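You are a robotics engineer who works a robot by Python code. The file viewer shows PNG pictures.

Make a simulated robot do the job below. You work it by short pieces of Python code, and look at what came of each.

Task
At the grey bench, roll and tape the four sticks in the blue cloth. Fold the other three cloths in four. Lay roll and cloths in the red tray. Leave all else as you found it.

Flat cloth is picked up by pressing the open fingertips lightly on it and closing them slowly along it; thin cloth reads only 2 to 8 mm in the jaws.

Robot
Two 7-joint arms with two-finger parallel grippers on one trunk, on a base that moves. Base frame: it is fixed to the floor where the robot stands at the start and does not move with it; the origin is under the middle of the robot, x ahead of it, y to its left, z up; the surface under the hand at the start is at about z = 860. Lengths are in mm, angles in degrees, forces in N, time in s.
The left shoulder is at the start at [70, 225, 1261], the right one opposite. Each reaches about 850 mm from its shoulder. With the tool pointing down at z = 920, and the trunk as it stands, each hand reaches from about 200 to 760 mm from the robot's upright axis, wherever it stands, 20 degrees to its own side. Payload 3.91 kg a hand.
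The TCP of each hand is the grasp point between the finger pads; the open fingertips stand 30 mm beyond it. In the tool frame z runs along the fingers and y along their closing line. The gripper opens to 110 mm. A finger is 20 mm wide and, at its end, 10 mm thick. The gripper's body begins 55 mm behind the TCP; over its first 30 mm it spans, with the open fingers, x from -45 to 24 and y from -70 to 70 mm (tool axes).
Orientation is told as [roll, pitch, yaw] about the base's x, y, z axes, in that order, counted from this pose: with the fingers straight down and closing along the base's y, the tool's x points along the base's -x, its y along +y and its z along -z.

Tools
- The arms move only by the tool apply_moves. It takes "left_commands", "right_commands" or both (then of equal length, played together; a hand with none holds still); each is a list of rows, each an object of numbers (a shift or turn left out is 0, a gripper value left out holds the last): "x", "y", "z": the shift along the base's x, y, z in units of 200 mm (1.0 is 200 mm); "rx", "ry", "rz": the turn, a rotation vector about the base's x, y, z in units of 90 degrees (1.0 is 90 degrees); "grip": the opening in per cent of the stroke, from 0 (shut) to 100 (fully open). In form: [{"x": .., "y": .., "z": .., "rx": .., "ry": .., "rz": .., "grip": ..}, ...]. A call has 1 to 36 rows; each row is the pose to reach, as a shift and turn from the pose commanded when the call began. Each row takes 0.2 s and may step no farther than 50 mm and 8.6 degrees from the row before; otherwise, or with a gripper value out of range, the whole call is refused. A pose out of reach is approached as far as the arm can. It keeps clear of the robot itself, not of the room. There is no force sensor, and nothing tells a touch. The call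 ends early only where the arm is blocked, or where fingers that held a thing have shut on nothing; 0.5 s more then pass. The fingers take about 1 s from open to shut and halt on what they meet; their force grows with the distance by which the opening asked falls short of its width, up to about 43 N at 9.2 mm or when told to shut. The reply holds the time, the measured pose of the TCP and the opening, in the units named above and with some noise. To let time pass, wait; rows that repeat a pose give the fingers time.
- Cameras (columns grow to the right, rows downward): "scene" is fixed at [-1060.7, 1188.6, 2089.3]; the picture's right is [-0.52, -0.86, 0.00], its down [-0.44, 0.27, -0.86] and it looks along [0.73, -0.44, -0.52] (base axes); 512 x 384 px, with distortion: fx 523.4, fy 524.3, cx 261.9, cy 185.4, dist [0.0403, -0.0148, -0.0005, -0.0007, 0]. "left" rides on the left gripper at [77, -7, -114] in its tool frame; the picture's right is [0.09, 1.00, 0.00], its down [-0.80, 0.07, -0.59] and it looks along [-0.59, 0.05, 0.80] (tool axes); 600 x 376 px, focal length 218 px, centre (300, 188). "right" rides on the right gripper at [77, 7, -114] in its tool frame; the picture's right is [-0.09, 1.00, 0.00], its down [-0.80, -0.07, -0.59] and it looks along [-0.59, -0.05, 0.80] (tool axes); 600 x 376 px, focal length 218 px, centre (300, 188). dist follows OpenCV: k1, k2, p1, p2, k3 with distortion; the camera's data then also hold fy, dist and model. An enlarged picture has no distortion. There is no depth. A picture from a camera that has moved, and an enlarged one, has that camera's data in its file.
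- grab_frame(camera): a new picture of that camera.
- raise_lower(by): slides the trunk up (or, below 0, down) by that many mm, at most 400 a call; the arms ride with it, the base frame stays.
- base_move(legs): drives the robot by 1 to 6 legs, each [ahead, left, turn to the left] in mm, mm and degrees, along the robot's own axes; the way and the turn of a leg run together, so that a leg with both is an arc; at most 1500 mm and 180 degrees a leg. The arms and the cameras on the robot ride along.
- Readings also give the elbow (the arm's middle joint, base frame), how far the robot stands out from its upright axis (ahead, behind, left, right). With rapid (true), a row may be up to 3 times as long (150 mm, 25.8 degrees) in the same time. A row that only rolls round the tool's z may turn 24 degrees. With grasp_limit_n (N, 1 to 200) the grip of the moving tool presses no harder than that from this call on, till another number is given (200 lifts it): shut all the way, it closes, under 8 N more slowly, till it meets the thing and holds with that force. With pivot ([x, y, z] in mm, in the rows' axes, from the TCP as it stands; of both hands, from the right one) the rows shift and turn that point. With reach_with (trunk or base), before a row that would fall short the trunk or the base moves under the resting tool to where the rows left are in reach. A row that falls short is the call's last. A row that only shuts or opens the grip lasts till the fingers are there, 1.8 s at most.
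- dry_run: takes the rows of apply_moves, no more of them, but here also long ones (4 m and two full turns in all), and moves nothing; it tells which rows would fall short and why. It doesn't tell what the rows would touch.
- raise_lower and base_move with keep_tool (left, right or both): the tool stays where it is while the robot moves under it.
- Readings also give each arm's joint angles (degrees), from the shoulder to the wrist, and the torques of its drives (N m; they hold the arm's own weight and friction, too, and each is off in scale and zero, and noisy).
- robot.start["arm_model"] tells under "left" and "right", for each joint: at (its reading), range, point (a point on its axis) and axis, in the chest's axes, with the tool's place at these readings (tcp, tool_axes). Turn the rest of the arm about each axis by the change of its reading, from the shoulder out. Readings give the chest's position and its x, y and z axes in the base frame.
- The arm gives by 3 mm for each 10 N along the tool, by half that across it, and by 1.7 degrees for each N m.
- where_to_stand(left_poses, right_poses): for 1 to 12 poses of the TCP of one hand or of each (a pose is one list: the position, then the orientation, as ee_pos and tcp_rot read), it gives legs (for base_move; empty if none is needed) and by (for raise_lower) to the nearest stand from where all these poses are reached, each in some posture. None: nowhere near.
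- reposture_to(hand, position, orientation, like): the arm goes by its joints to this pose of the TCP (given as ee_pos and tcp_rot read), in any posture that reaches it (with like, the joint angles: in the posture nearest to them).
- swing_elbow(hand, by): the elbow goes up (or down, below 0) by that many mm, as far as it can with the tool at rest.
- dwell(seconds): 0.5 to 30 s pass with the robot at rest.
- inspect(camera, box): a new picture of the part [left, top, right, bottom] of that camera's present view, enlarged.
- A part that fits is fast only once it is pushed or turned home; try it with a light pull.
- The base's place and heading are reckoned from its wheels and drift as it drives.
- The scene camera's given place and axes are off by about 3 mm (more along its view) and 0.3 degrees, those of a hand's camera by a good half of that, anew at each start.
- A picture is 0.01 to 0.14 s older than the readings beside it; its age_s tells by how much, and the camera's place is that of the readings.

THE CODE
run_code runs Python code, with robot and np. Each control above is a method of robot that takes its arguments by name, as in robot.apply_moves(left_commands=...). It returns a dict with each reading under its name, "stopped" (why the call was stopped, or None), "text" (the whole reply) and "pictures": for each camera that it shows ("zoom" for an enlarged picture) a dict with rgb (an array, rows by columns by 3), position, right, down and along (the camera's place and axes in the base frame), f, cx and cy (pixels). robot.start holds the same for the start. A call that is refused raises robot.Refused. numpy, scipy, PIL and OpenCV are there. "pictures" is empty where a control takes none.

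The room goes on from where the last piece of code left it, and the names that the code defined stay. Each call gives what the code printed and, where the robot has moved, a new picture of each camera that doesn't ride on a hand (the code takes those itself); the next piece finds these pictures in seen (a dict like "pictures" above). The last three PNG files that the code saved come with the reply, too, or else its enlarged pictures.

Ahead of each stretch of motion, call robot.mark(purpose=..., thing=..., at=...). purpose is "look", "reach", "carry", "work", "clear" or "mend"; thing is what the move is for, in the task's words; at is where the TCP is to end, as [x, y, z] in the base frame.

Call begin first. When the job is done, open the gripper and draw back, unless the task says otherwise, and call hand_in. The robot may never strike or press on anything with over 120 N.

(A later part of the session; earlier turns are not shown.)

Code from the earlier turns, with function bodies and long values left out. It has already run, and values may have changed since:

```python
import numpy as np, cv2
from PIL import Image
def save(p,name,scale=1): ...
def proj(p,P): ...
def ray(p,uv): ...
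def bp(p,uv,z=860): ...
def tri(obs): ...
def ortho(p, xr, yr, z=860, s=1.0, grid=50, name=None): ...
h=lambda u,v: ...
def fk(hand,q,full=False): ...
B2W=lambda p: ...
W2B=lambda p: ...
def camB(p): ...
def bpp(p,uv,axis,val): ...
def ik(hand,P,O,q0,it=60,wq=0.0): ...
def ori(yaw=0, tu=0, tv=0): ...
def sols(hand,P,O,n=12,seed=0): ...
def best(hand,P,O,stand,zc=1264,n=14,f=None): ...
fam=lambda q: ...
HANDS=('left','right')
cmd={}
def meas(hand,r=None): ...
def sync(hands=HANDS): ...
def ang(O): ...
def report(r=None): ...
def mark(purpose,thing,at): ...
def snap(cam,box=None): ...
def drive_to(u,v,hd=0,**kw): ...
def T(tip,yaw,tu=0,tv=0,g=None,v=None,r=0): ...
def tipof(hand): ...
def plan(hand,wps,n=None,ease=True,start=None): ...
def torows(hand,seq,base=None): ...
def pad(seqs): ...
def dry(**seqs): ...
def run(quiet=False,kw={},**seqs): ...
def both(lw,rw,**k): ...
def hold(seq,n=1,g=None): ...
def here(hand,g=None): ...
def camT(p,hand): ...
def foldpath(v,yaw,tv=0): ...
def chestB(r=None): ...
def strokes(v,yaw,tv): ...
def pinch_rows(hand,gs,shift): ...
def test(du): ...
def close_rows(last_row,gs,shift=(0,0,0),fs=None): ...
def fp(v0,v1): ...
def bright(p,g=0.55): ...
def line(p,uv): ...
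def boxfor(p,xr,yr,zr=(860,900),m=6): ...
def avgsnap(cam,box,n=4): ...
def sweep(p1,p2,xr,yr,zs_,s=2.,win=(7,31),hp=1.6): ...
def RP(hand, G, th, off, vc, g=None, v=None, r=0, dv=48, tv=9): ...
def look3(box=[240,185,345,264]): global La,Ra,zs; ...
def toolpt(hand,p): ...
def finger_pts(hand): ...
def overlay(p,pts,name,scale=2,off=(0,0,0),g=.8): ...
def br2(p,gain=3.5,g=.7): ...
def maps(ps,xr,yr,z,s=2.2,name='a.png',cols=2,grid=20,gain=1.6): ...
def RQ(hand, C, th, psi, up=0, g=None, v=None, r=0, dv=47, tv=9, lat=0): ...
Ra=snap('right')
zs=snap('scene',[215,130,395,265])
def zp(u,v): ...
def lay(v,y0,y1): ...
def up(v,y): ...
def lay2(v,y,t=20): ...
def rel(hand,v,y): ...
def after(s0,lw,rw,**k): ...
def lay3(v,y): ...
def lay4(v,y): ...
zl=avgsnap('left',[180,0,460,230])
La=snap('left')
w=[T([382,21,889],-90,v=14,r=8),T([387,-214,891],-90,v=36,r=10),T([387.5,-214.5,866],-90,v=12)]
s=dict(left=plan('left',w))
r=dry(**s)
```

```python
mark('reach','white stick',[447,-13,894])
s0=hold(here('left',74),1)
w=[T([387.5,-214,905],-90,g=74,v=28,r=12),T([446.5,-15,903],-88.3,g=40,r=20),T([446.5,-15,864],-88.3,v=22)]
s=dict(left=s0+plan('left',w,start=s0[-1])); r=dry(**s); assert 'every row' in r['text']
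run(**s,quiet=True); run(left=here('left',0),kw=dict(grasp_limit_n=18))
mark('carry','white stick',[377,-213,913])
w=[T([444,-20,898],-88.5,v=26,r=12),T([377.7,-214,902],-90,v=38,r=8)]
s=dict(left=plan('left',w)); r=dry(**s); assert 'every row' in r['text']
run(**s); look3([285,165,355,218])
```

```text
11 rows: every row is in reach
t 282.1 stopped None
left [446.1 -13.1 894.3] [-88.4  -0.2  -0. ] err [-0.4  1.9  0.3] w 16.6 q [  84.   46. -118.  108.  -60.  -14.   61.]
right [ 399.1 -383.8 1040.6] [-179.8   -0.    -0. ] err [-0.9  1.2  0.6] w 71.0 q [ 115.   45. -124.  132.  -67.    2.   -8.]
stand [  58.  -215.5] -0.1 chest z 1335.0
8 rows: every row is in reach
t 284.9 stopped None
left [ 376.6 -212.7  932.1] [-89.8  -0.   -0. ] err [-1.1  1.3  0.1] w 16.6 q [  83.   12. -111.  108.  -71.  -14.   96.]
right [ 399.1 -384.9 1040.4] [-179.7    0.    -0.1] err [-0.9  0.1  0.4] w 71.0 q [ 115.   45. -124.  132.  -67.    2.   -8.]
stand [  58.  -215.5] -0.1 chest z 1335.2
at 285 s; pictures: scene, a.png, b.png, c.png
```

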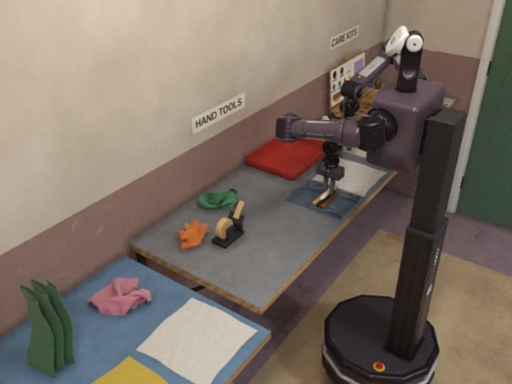

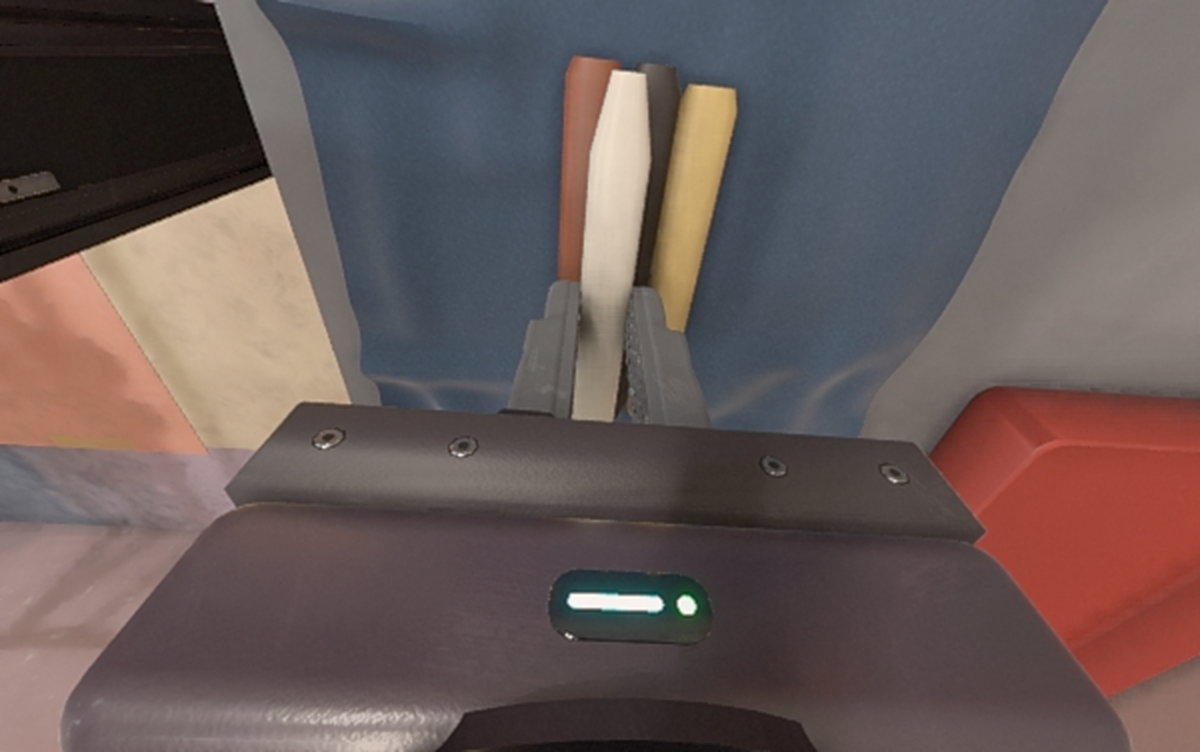

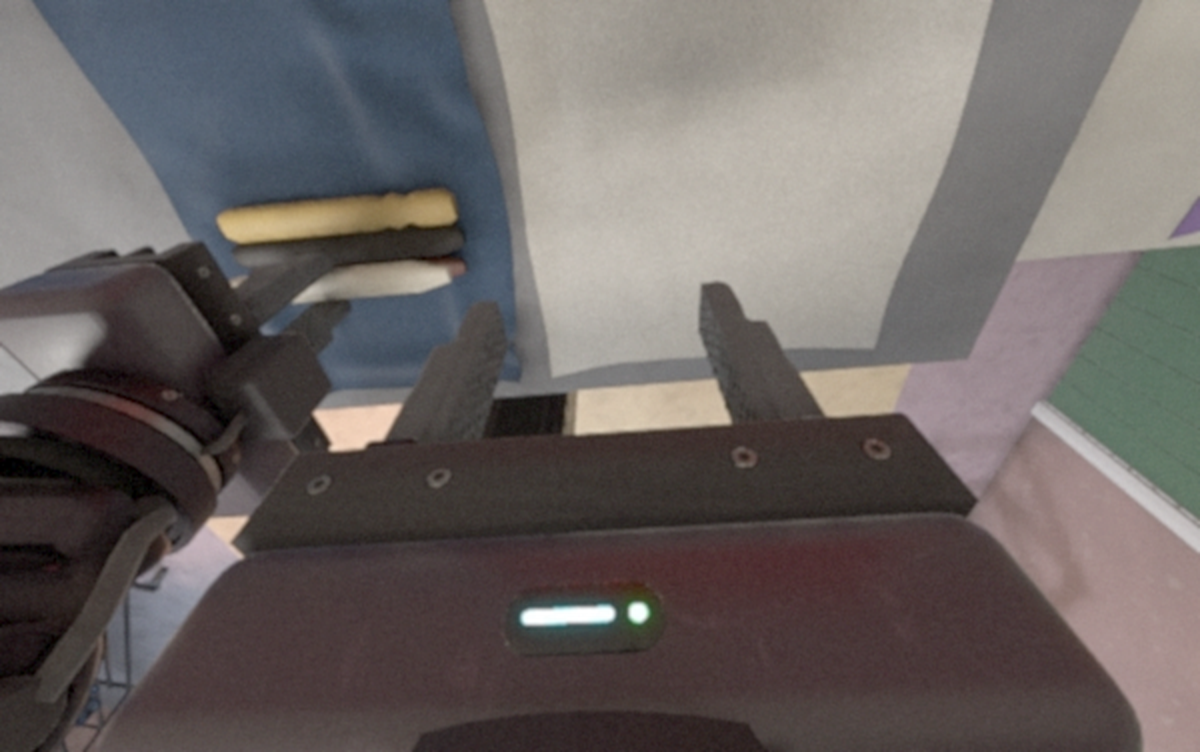

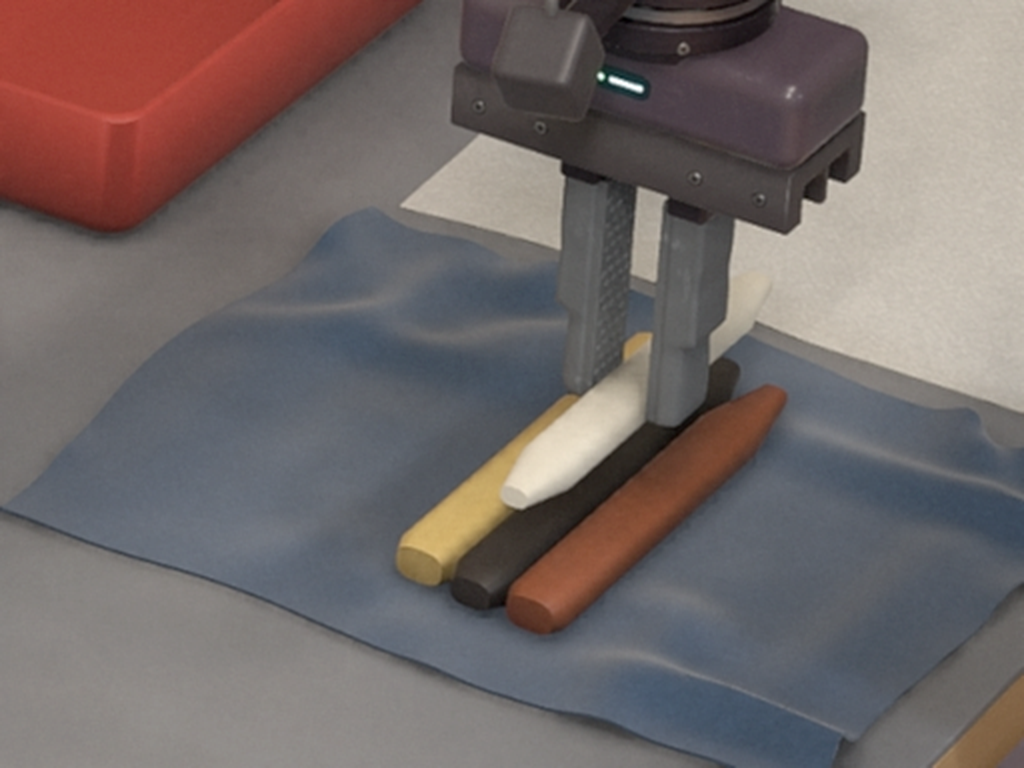

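```python
s=plan('left',[T([377.7,-214,882.8],-90,v=10)]); s=hold(s,2,28)
run(left=s,quiet=True)
mark('reach','blue cloth near hem',[270,-152,925])
lw=[T([377.7,-214,925],-90,g=28,v=28,r=15),T([325,-165,940],-135,g=50,r=30),T([272,-149,915],-180,g=70)]
rw=[T([330,-345,975],180,g=70,r=40),T([272,-276,915],180,g=70)]
s=both(lw,rw); r=dry(**s); assert 'every row' in r['text']
run(**s); look3([285,165,365,225])
maps([La,Ra],(240,380),(-350,-80),863,s=2.7,name='b.png',gain=1.3,grid=10)
```

```text
14 rows: every row is in reach
t 290.3 stopped None
left [ 271.3 -146.8  944.9] [-179.9    0.3    0.2] err [-0.7  2.2 -0.1] w 68.7 q [  91.   13. -124.  133.  -63.  -21.   24.]
right [ 270.9 -274.6  945.9] [-179.8   -0.    -0. ] err [-1.1  1.4  0.9] w 71.0 q [  92.   12. -124.  132.  -63.  -20.   25.]
stand [  58.  -215.5] -0.1 chest z 1336.6
at 290 s; pictures: scene, a.png, c.png, b.png
```

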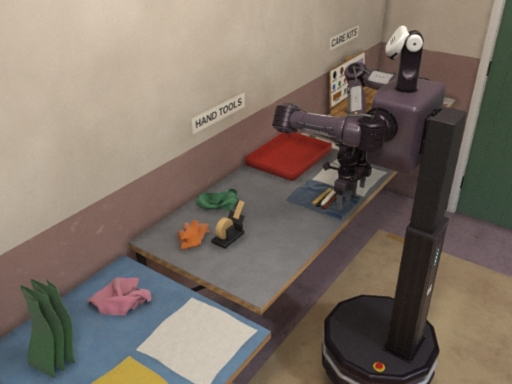

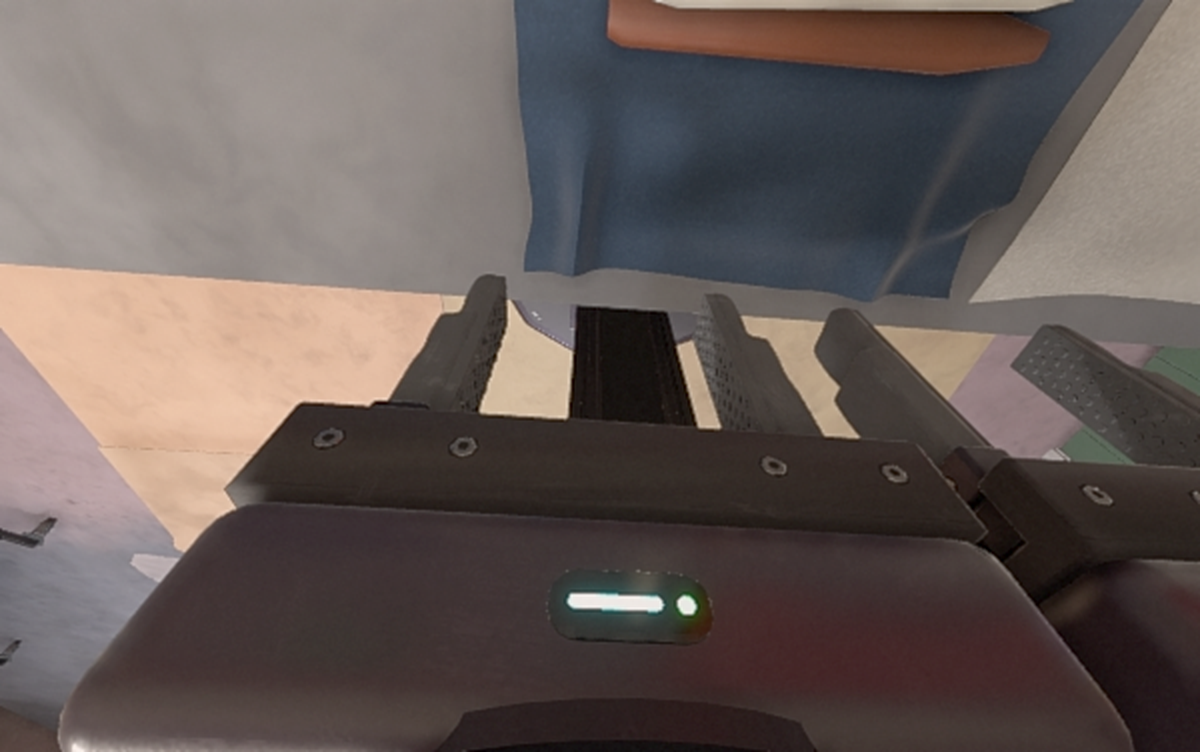

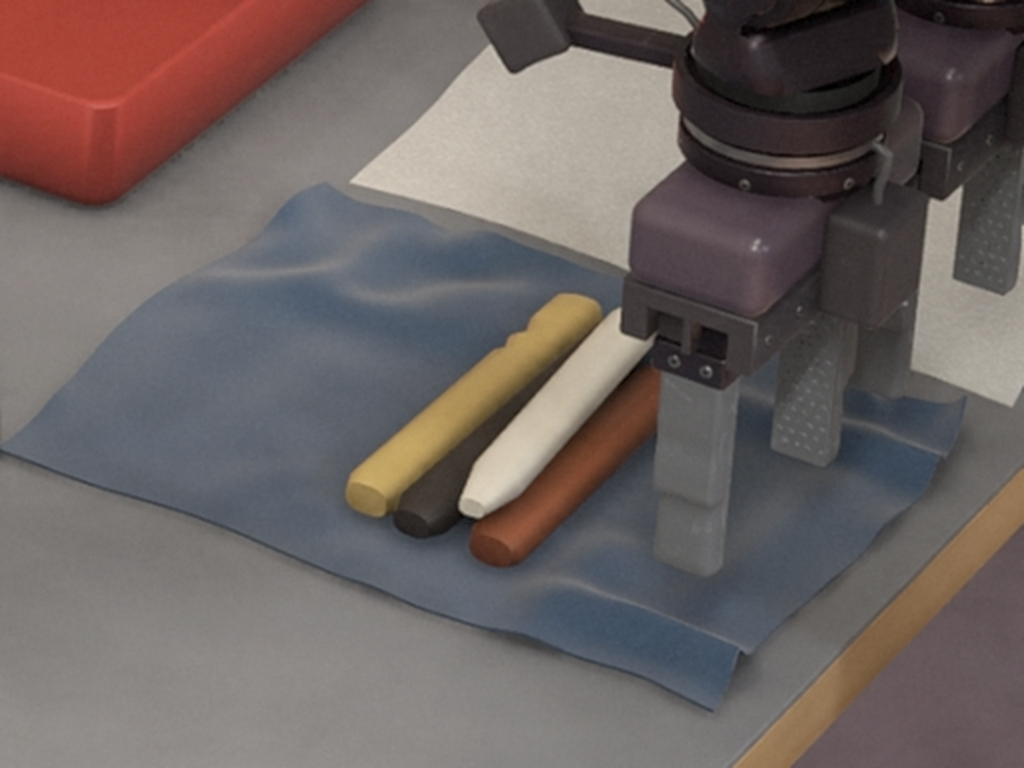

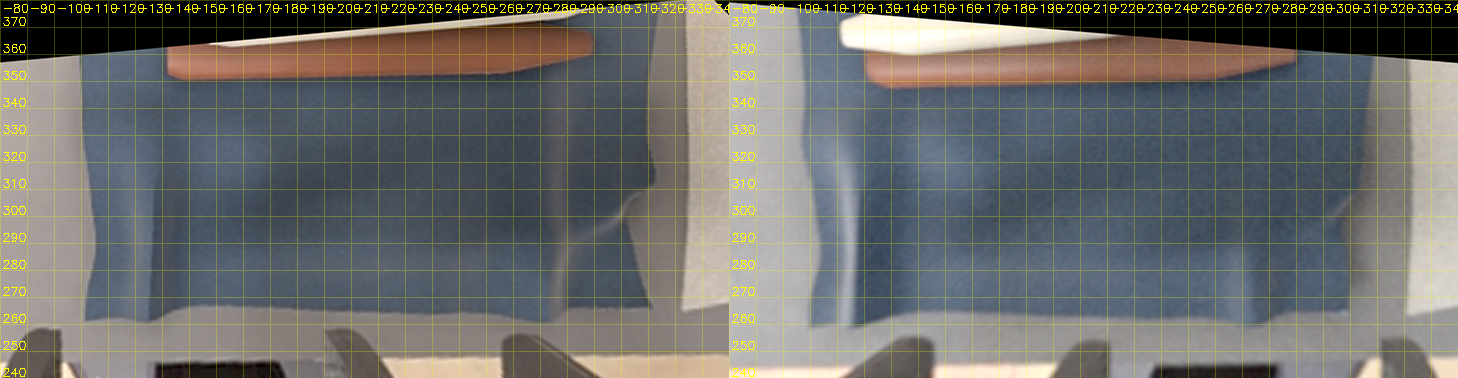

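```python
PL=np.array([271.5,-140.5,858.8]); PR=np.array([273.5,-278.5,858.8])
s=both([T(PL+[0,0,22],-180,g=46),T(PL,-180,v=12)],[T(PR+[0,0,22],180,g=58),T(PR,180,v=12)])
s['left']+=close_rows(s['left'][-1],[42,37,32,26,20,13,0],[0,-2,0]); s['right']+=close_rows(s['right'][-1],[51,44,36,28,20,13,0],[0,2,0])
r=dry(**s); assert 'every row' in r['text']
run(**s,kw=dict(grasp_limit_n=15)); look3([285,165,365,225])
```

```text
12 rows: every row is in reach
t 298.7 stopped None
left [ 270.9 -144.1  891.1] [179.8   0.3   0.8] err [-0.6 -1.6  2.3] w 2.9 q [  84.   14. -130.  125.  -56.  -27.   15.]
right [ 272.4 -272.4  891.2] [-179.7   -0.2   -0.7] err [-1.1  4.1  2.4] w 2.9 q [  84.   11. -129.  124.  -57.  -27.   16.]
stand [  58.  -215.5] -0.1 chest z 1336.6
at 299 s; pictures: scene, a.png, b.png, c.png
```

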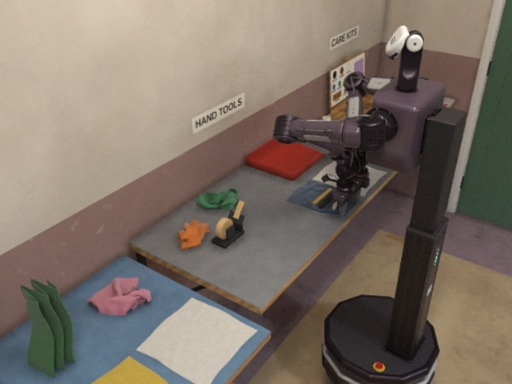

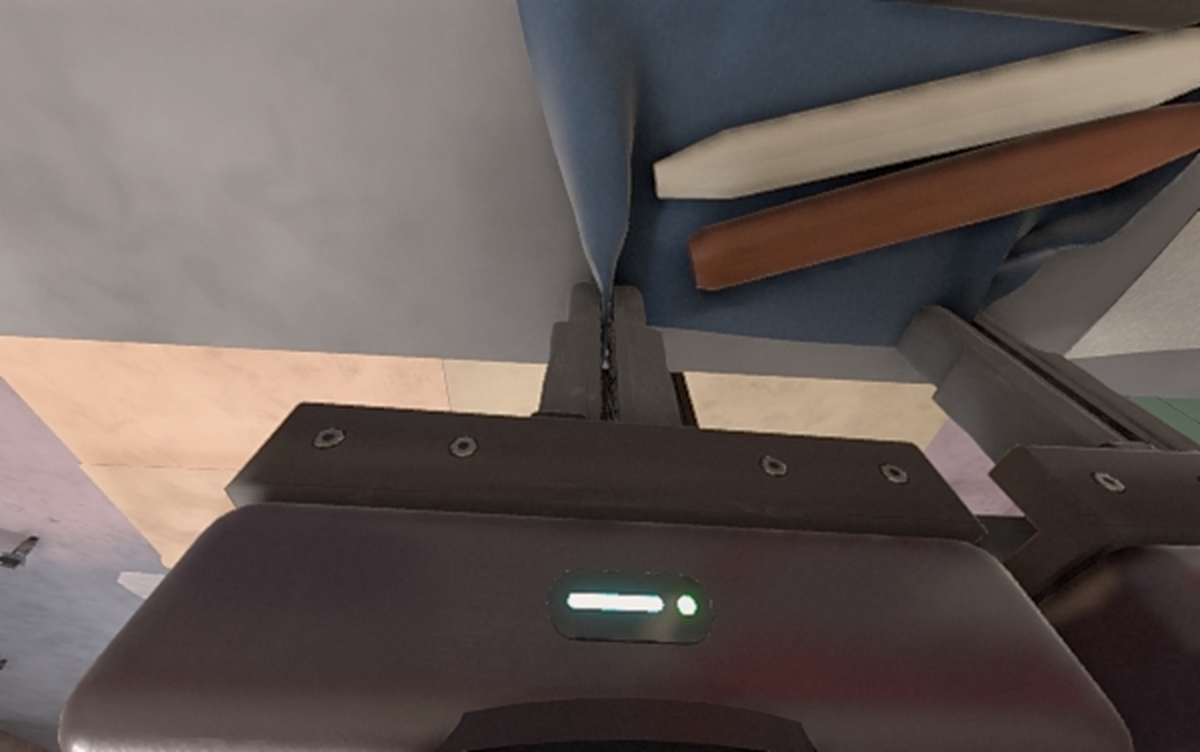

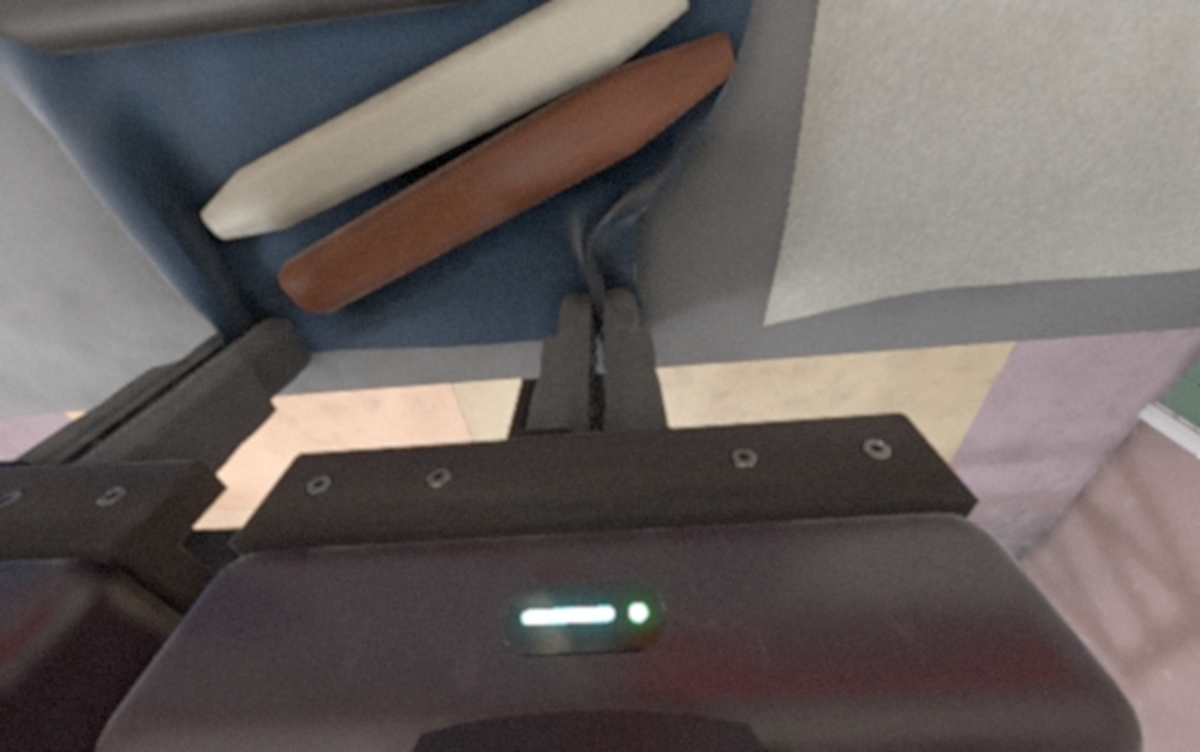

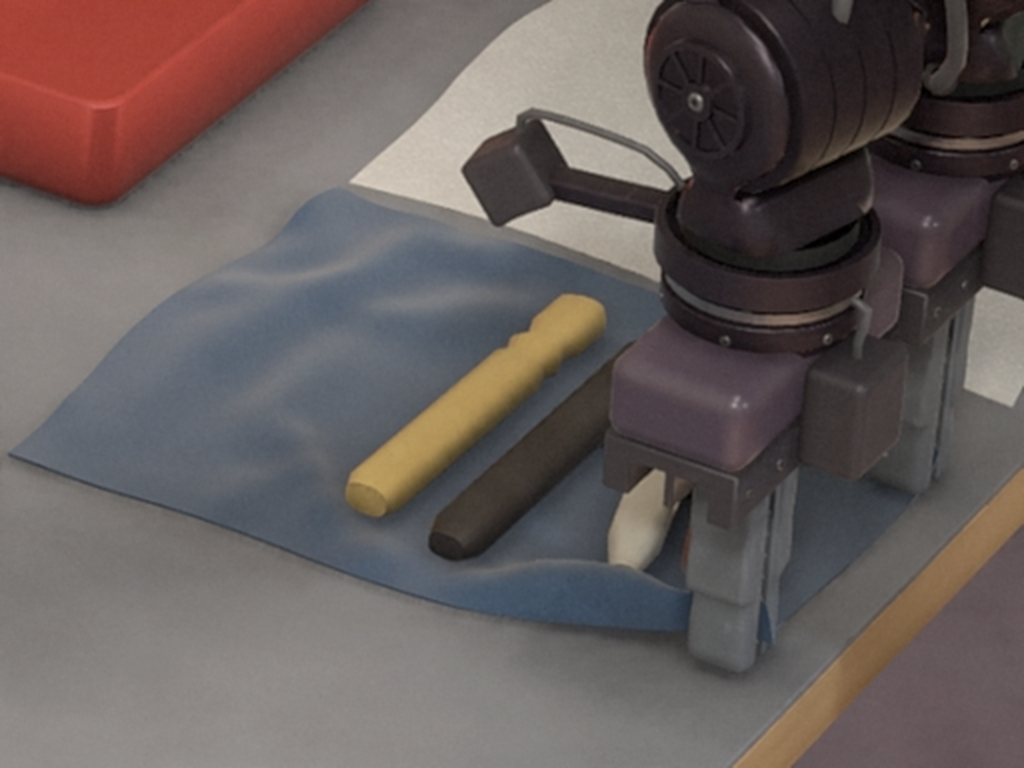

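```python
maps([La,Ra,zs],(250,450),(-340,-90),871,s=2.0,name='a.png',gain=1.3,cols=3)
print('red L',tri([(La,h(698,258)),(Ra,h(298,285))]),'white L',tri([(La,h(657,180)),(Ra,h(208,222))]))
print('red R',bp(Ra,h(728,50),871),'white R',bp(Ra,h(685,3),871))
print('black',bp(zs,h(448,543),871),'yellow',bp(zs,h(366,497),871),bp(zs,h(595,305),871))
```

```text
red L (array([ 297.1, -173.7,  872.3]), [array([-0.1,  1.2]), array([-0.3, -1.2])]) white L (array([ 319.1, -156.7,  872.7]), [array([-0.2,  1.4]), array([-0.6, -1.4])])
red R [ 347.3 -309.3  871. ] white R [ 357.  -298.6  871. ]
black [ 370.  -137.3  871. ] yellow [ 406.1 -146.   871. ] [ 402.2 -298.3  871. ]
at 299 s; pictures: a.png
```

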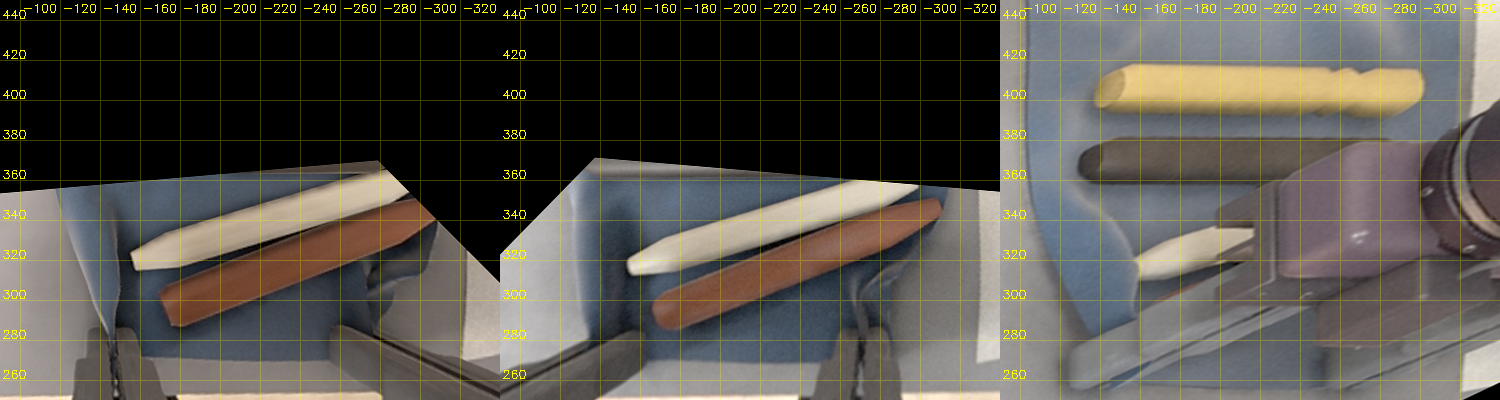

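```python
mark('mend','sticks',[314,-245,895])
s0={k:[(cmd[k][0]+[0,0,3],cmd[k][1],24.),(cmd[k][0]+[0,0,5],cmd[k][1],24.)] for k in HANDS}
lw=[T([271,-143,915],-180,g=26,v=26,r=15),T([300,-170,940],-130,g=32,r=30),T([314.5,-245,915],-70,g=32)]
rw=[T([273,-277,920],180,g=26,v=26,r=15),T([300,-400,975],180,g=30,r=20),T([320,-425,990],180,g=30,v=6)]
s=after(s0,lw,rw); r=dry(**s); assert 'every row' in r['text']
run(**s); look3([295,165,365,218])
maps([La],(260,440),(-330,-100),872,s=4.5,name='b.png',gain=1.1,cols=1,grid=20)
```

```text
19 rows: right hand would fall short: row 10, 11, 12, 13, 14, 15, 16, 17, 18, 19 (row 10: joint 4, 5 at its end (1 is at the shoulder); short by 25.0 mm and 0.0 degrees; the last pose is in reach with the trunk moved by 50.0 mm; with reach_with the robot looks for a place from which the rows are in reach)
Traceback (most recent call last):
  File "code106", line 6, in <module>
    s=after(s0,lw,rw); r=dry(**s); assert 'every row' in r['text']
                                          ^^^^^^^^^^^^^^^^^^^^^^^^
AssertionError
at 299 s; pictures: scene
```

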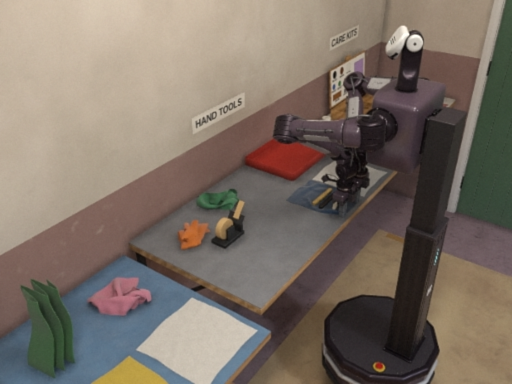

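```python
rw=[T([273,-277,915],180,g=26,v=26,r=15),T([330,-380,945],180,g=30,r=20),T([365,-415,960],180,g=30,v=6)]
s=after(s0,lw,rw); r=dry(**s); assert 'every row' in r['text']
run(**s); look3([295,165,365,218])
maps([La],(260,440),(-330,-100),872,s=4.5,name='b.png',gain=1.1,cols=1,grid=20)
```

```text
19 rows: every row is in reach
t 303.5 stopped None
left [ 313.9 -243.9  945. ] [-70.1  -0.   -0. ] err [-0.6  1.1  0. ] w 31.6 q [  87.    1. -114.  114.  -70.  -12.  131.]
right [ 364.5 -414.5  990.6] [-179.8   -0.2    0.1] err [-0.5  0.5  0.6] w 30.9 q [ 103.   54. -125.  135.  -67.  -11.  -14.]
stand [  58.  -215.5] -0.1 chest z 1335.6
at 304 s; pictures: scene, a.png, c.png, b.png
```

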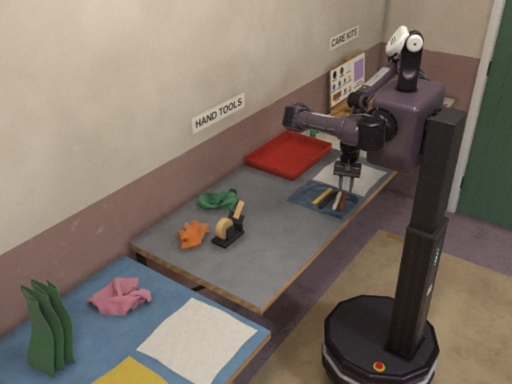

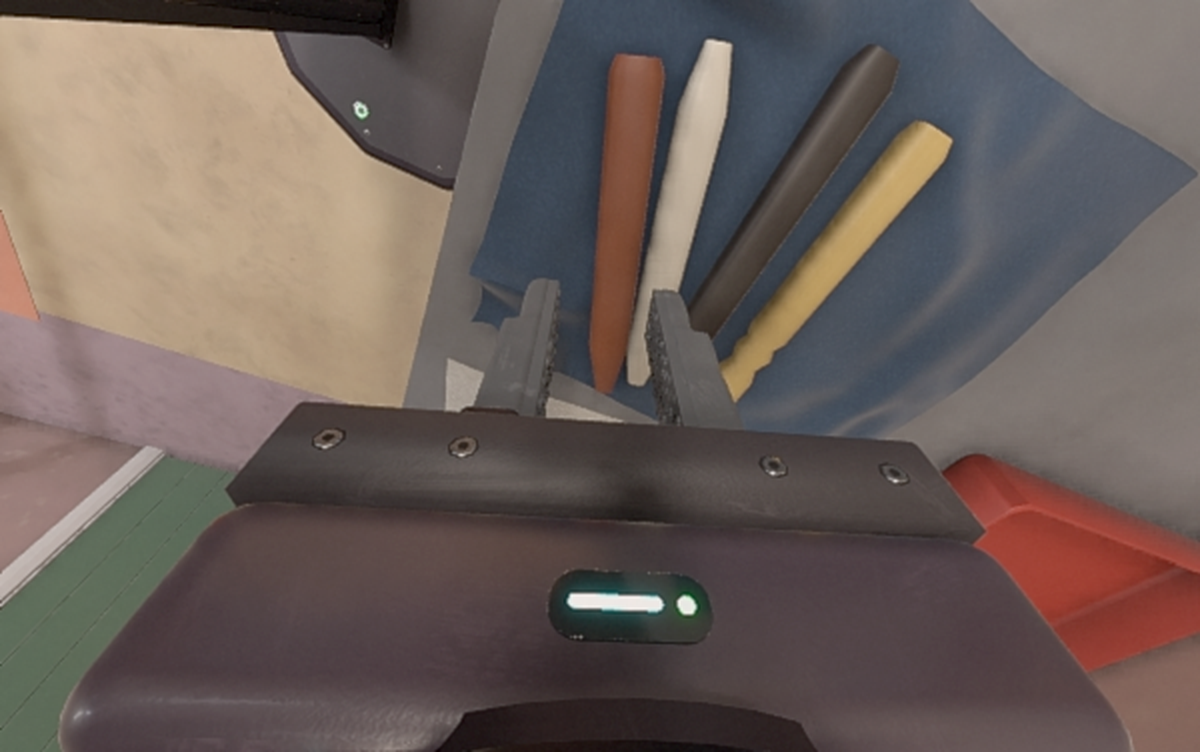

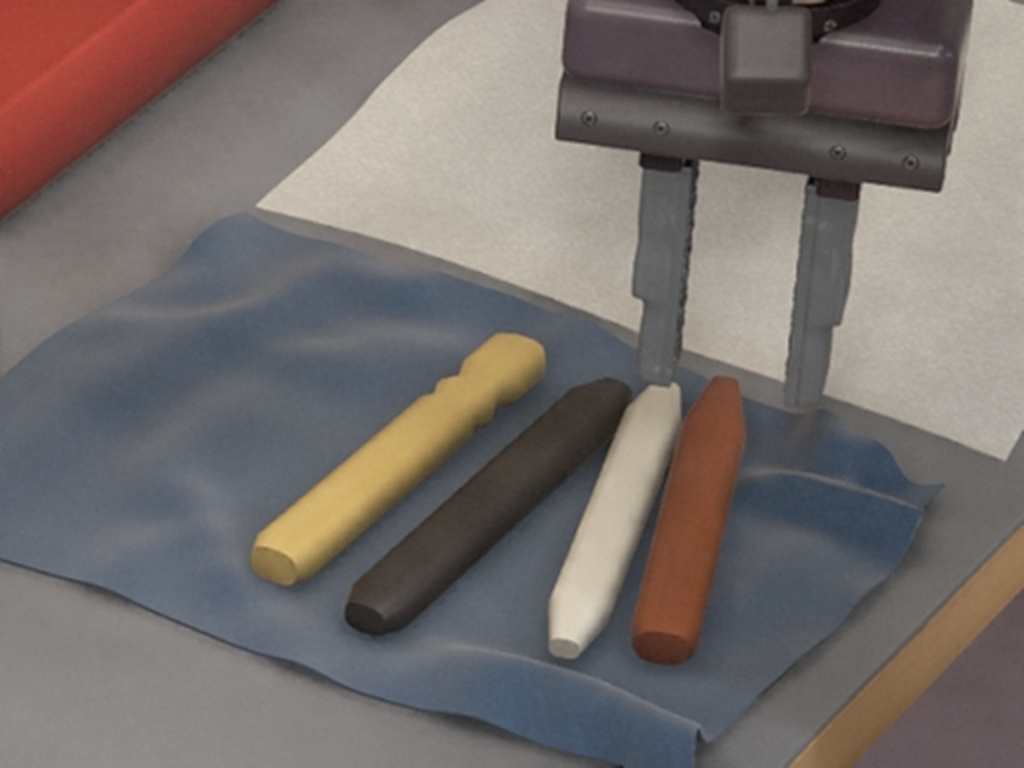

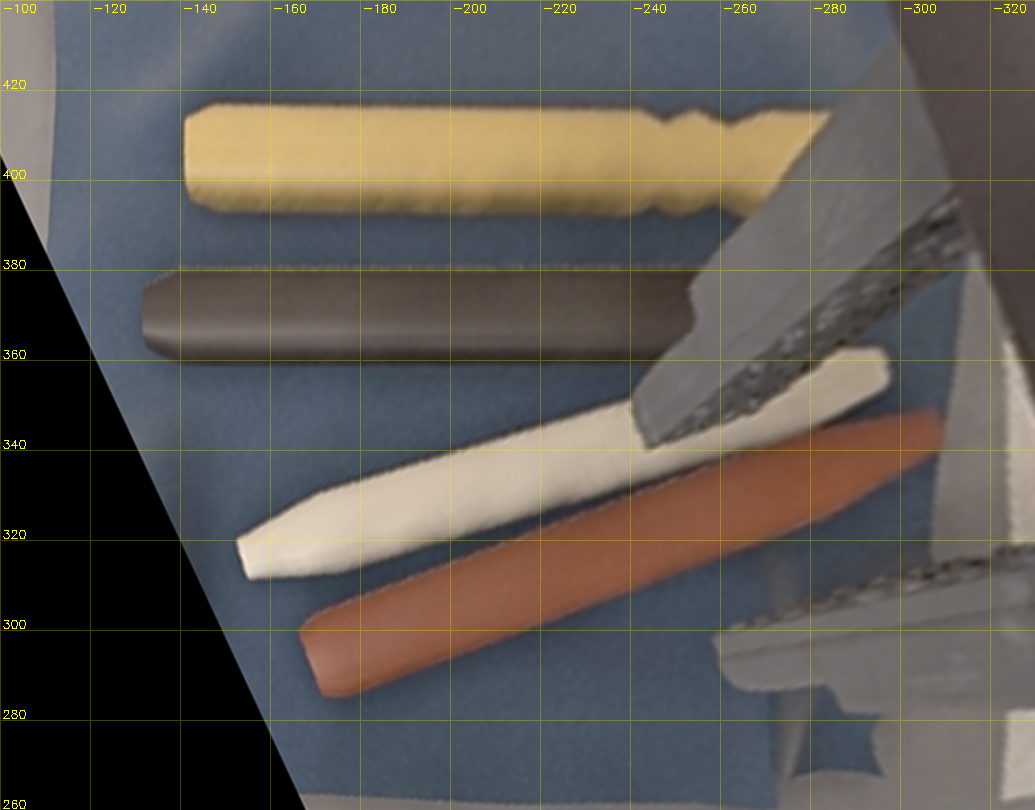

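```python
s=plan('left',[T([310.5,-243.4,888],-69.5,g=32,v=22),T([310.5,-243.4,865.5],-69.5,v=8)])
run(left=s)
s=[(cmd['left'][0]+np.array([.937,.35,0])*d,cmd['left'][1],g) for d,g in ((1,26),(4,20))]
run(left=s,quiet=True,kw=dict(grasp_limit_n=16)); run(left=here('left',0),kw=dict(grasp_limit_n=16))
La=snap('left'); maps([La],(260,440),(-330,-100),872,s=4.5,name='b.png',gain=1.1,cols=1,grid=20)
```

```text
t 304.9 stopped None
left [ 310.2 -242.2  895. ] [-69.5   0.1  -0.2] err [-0.3  1.2 -0.5] w 31.6 q [  81.   -0. -119.  108.  -65.  -18.  127.]
right [ 365.  -414.6  990.4] [-179.8   -0.2    0.1] err [0.  0.4 0.4] w 30.9 q [ 103.   54. -125.  134.  -67.  -11.  -14.]
stand [  58.  -215.5] -0.1 chest z 1335.5
t 307.5 stopped None
left [ 313.4 -240.4  895.3] [-69.6   0.1   0. ] err [-0.8  1.6 -0.2] w 19.1 q [  81.    1. -119.  108.  -65.  -17.  127.]
right [ 364.6 -414.7  990.6] [-179.8   -0.2    0.1] err [-0.4  0.3  0.6] w 30.9 q [ 103.   54. -125.  135.  -67.  -11.  -14.]
stand [  58.  -215.5] -0.1 chest z 1335.6
at 308 s; pictures: scene, b.png
```

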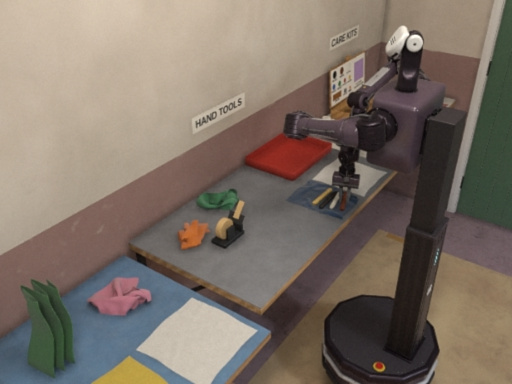

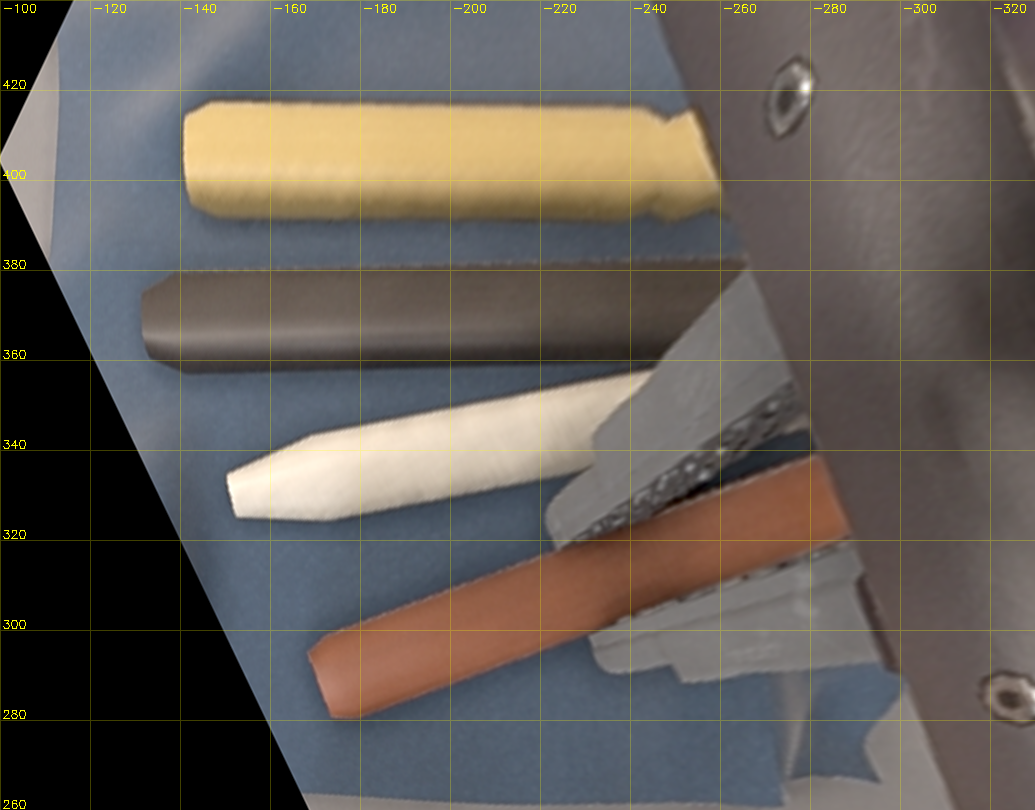

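```python
mark('mend','sticks',[438,-214,896])
p=tipof('left')
w=[T(p+[0,0,32],-69.5,v=24,r=12),T([438,-215.5,899],-90,v=34,r=12),T([438,-215.5,866],-90,v=16)]
s=plan('left',w); s=hold(s,2,25)
w2=[T([438,-215.5,896],-90,g=25,v=24,r=8),T([405,-200,905],-90,g=96)]
s+=plan('left',w2,start=s[-1]); s=hold(s,1)
r=dry(left=s); assert 'every row' in r['text']
run(left=s); look3([295,165,365,218])
maps([La],(300,480),(-330,-100),872,s=4.5,name='b.png',gain=1.1,cols=1,grid=20)
```

```text
17 rows: every row is in reach
t 311.5 stopped None
left [ 403.5 -198.7  935.4] [-90.   -0.1  -0.2] err [-1.5  1.3  0.4] w 96.5 q [  93.   11. -120.  108.  -62.   -6.   95.]
right [ 364.4 -414.5  990.6] [-179.8   -0.2    0.1] err [-0.6  0.5  0.6] w 30.9 q [ 104.   54. -125.  135.  -67.  -11.  -14.]
stand [  58.  -215.5] -0.1 chest z 1335.1
at 312 s; pictures: scene, a.png, c.png, b.png
```

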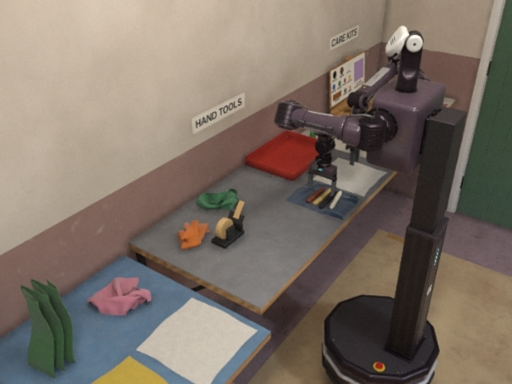

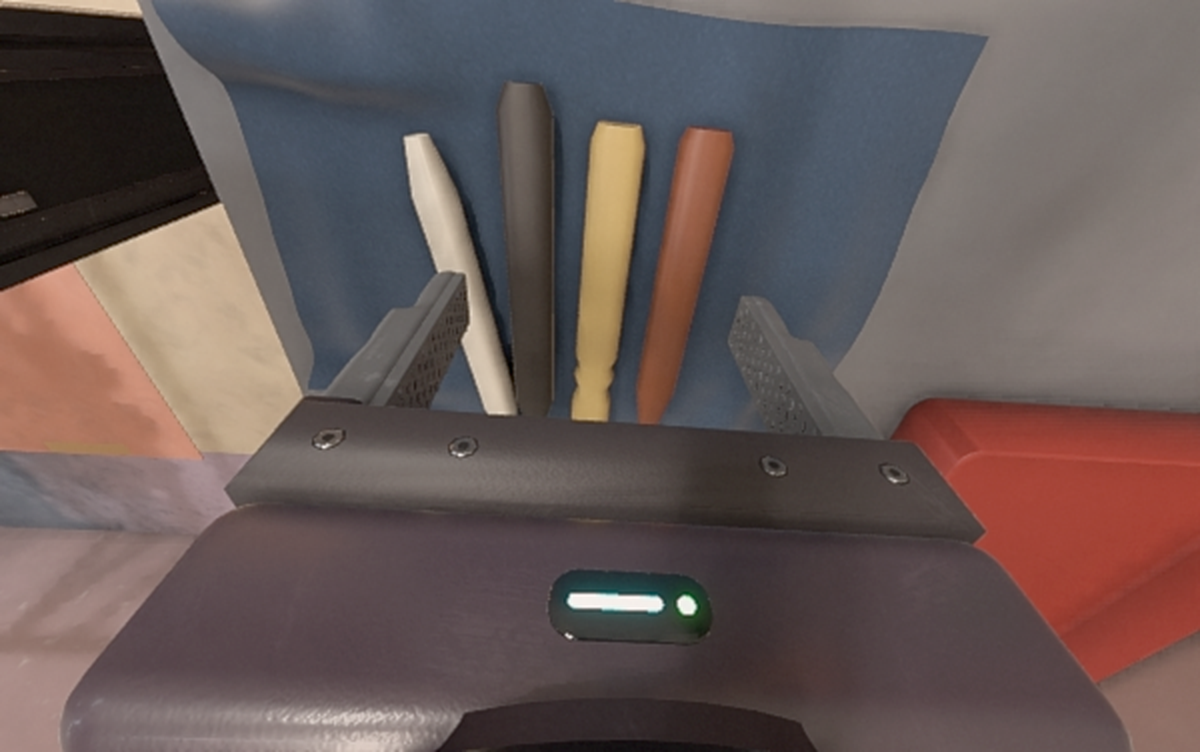

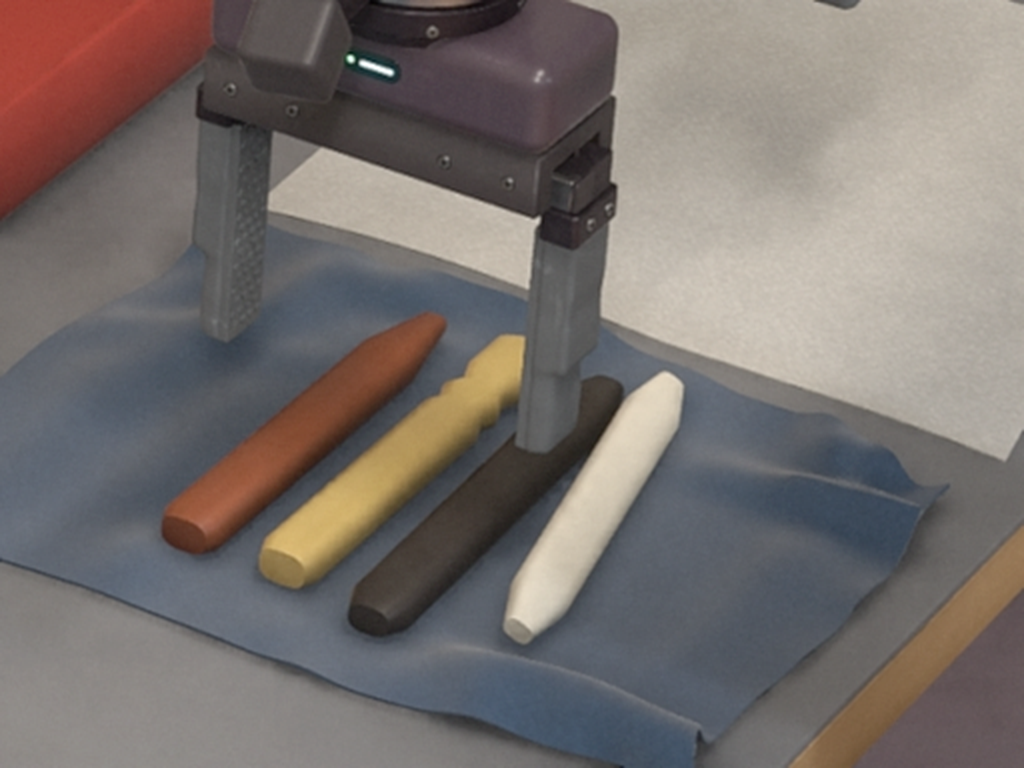

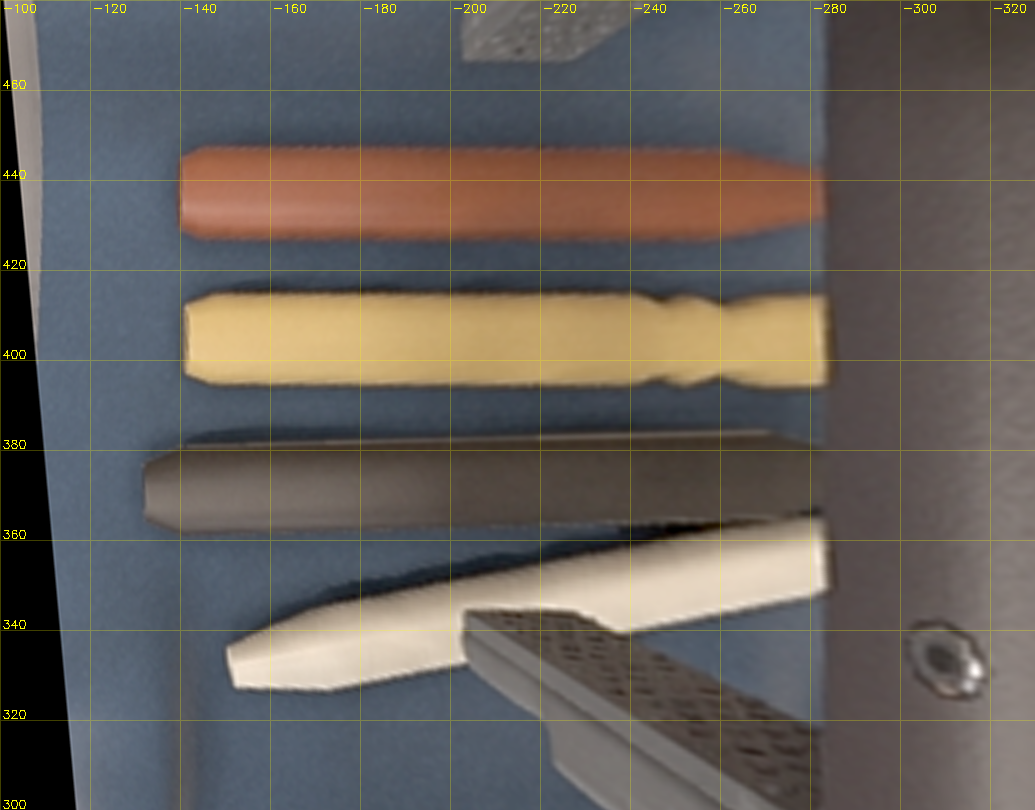

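```python
s=plan('left',[T([411.3,-203,890],-90,g=96,v=22,r=5),T([411.3,-203,866],-90,v=10)])
P,O,_=s[-1]
s+=[(P+[d,0,0],O,g) for d,g in ((0,88),(-1.5,80),(-3,72),(-4.5,65),(-6,59),(-6.3,56),(-6.3,56))]
r=dry(left=s); assert 'every row' in r['text']
run(left=s,kw=dict(grasp_limit_n=10))
s=hold(here('left',66),1)
s+=plan('left',[T([405,-203,898],-90,g=66,v=22,r=10),T([345,-226,903],-79,g=40)],start=s[-1])
run(left=s); look3([295,165,365,218])
maps([La],(280,460),(-330,-100),872,s=4.5,name='b.png',gain=1.1,cols=1,grid=20)
```

```text
12 rows: every row is in reach
t 316.2 stopped None
left [ 404.1 -201.7  896.2] [-90.1  -0.   -0.1] err [-0.9  1.3  0.2] w 58.9 q [  88.    8. -123.  102.  -58.   -9.   92.]
right [ 364.5 -414.5  990.6] [-179.8   -0.2    0.1] err [-0.5  0.5  0.6] w 30.9 q [ 103.   54. -125.  135.  -67.  -11.  -14.]
stand [  58.  -215.5] -0.1 chest z 1335.3
t 318.5 stopped None
left [ 343.4 -224.6  933.5] [-78.8  -0.3   0. ] err [-1.6  1.4  0.5] w 55.9 q [  88.    5. -117.  113.  -65.  -12.  116.]
right [ 364.6 -414.6  990.6] [-179.8   -0.2    0.1] err [-0.4  0.4  0.6] w 30.9 q [ 103.   54. -125.  135.  -67.  -11.  -14.]
stand [  58.  -215.5] -0.1 chest z 1335.7
at 319 s; pictures: scene, a.png, c.png, b.png
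```

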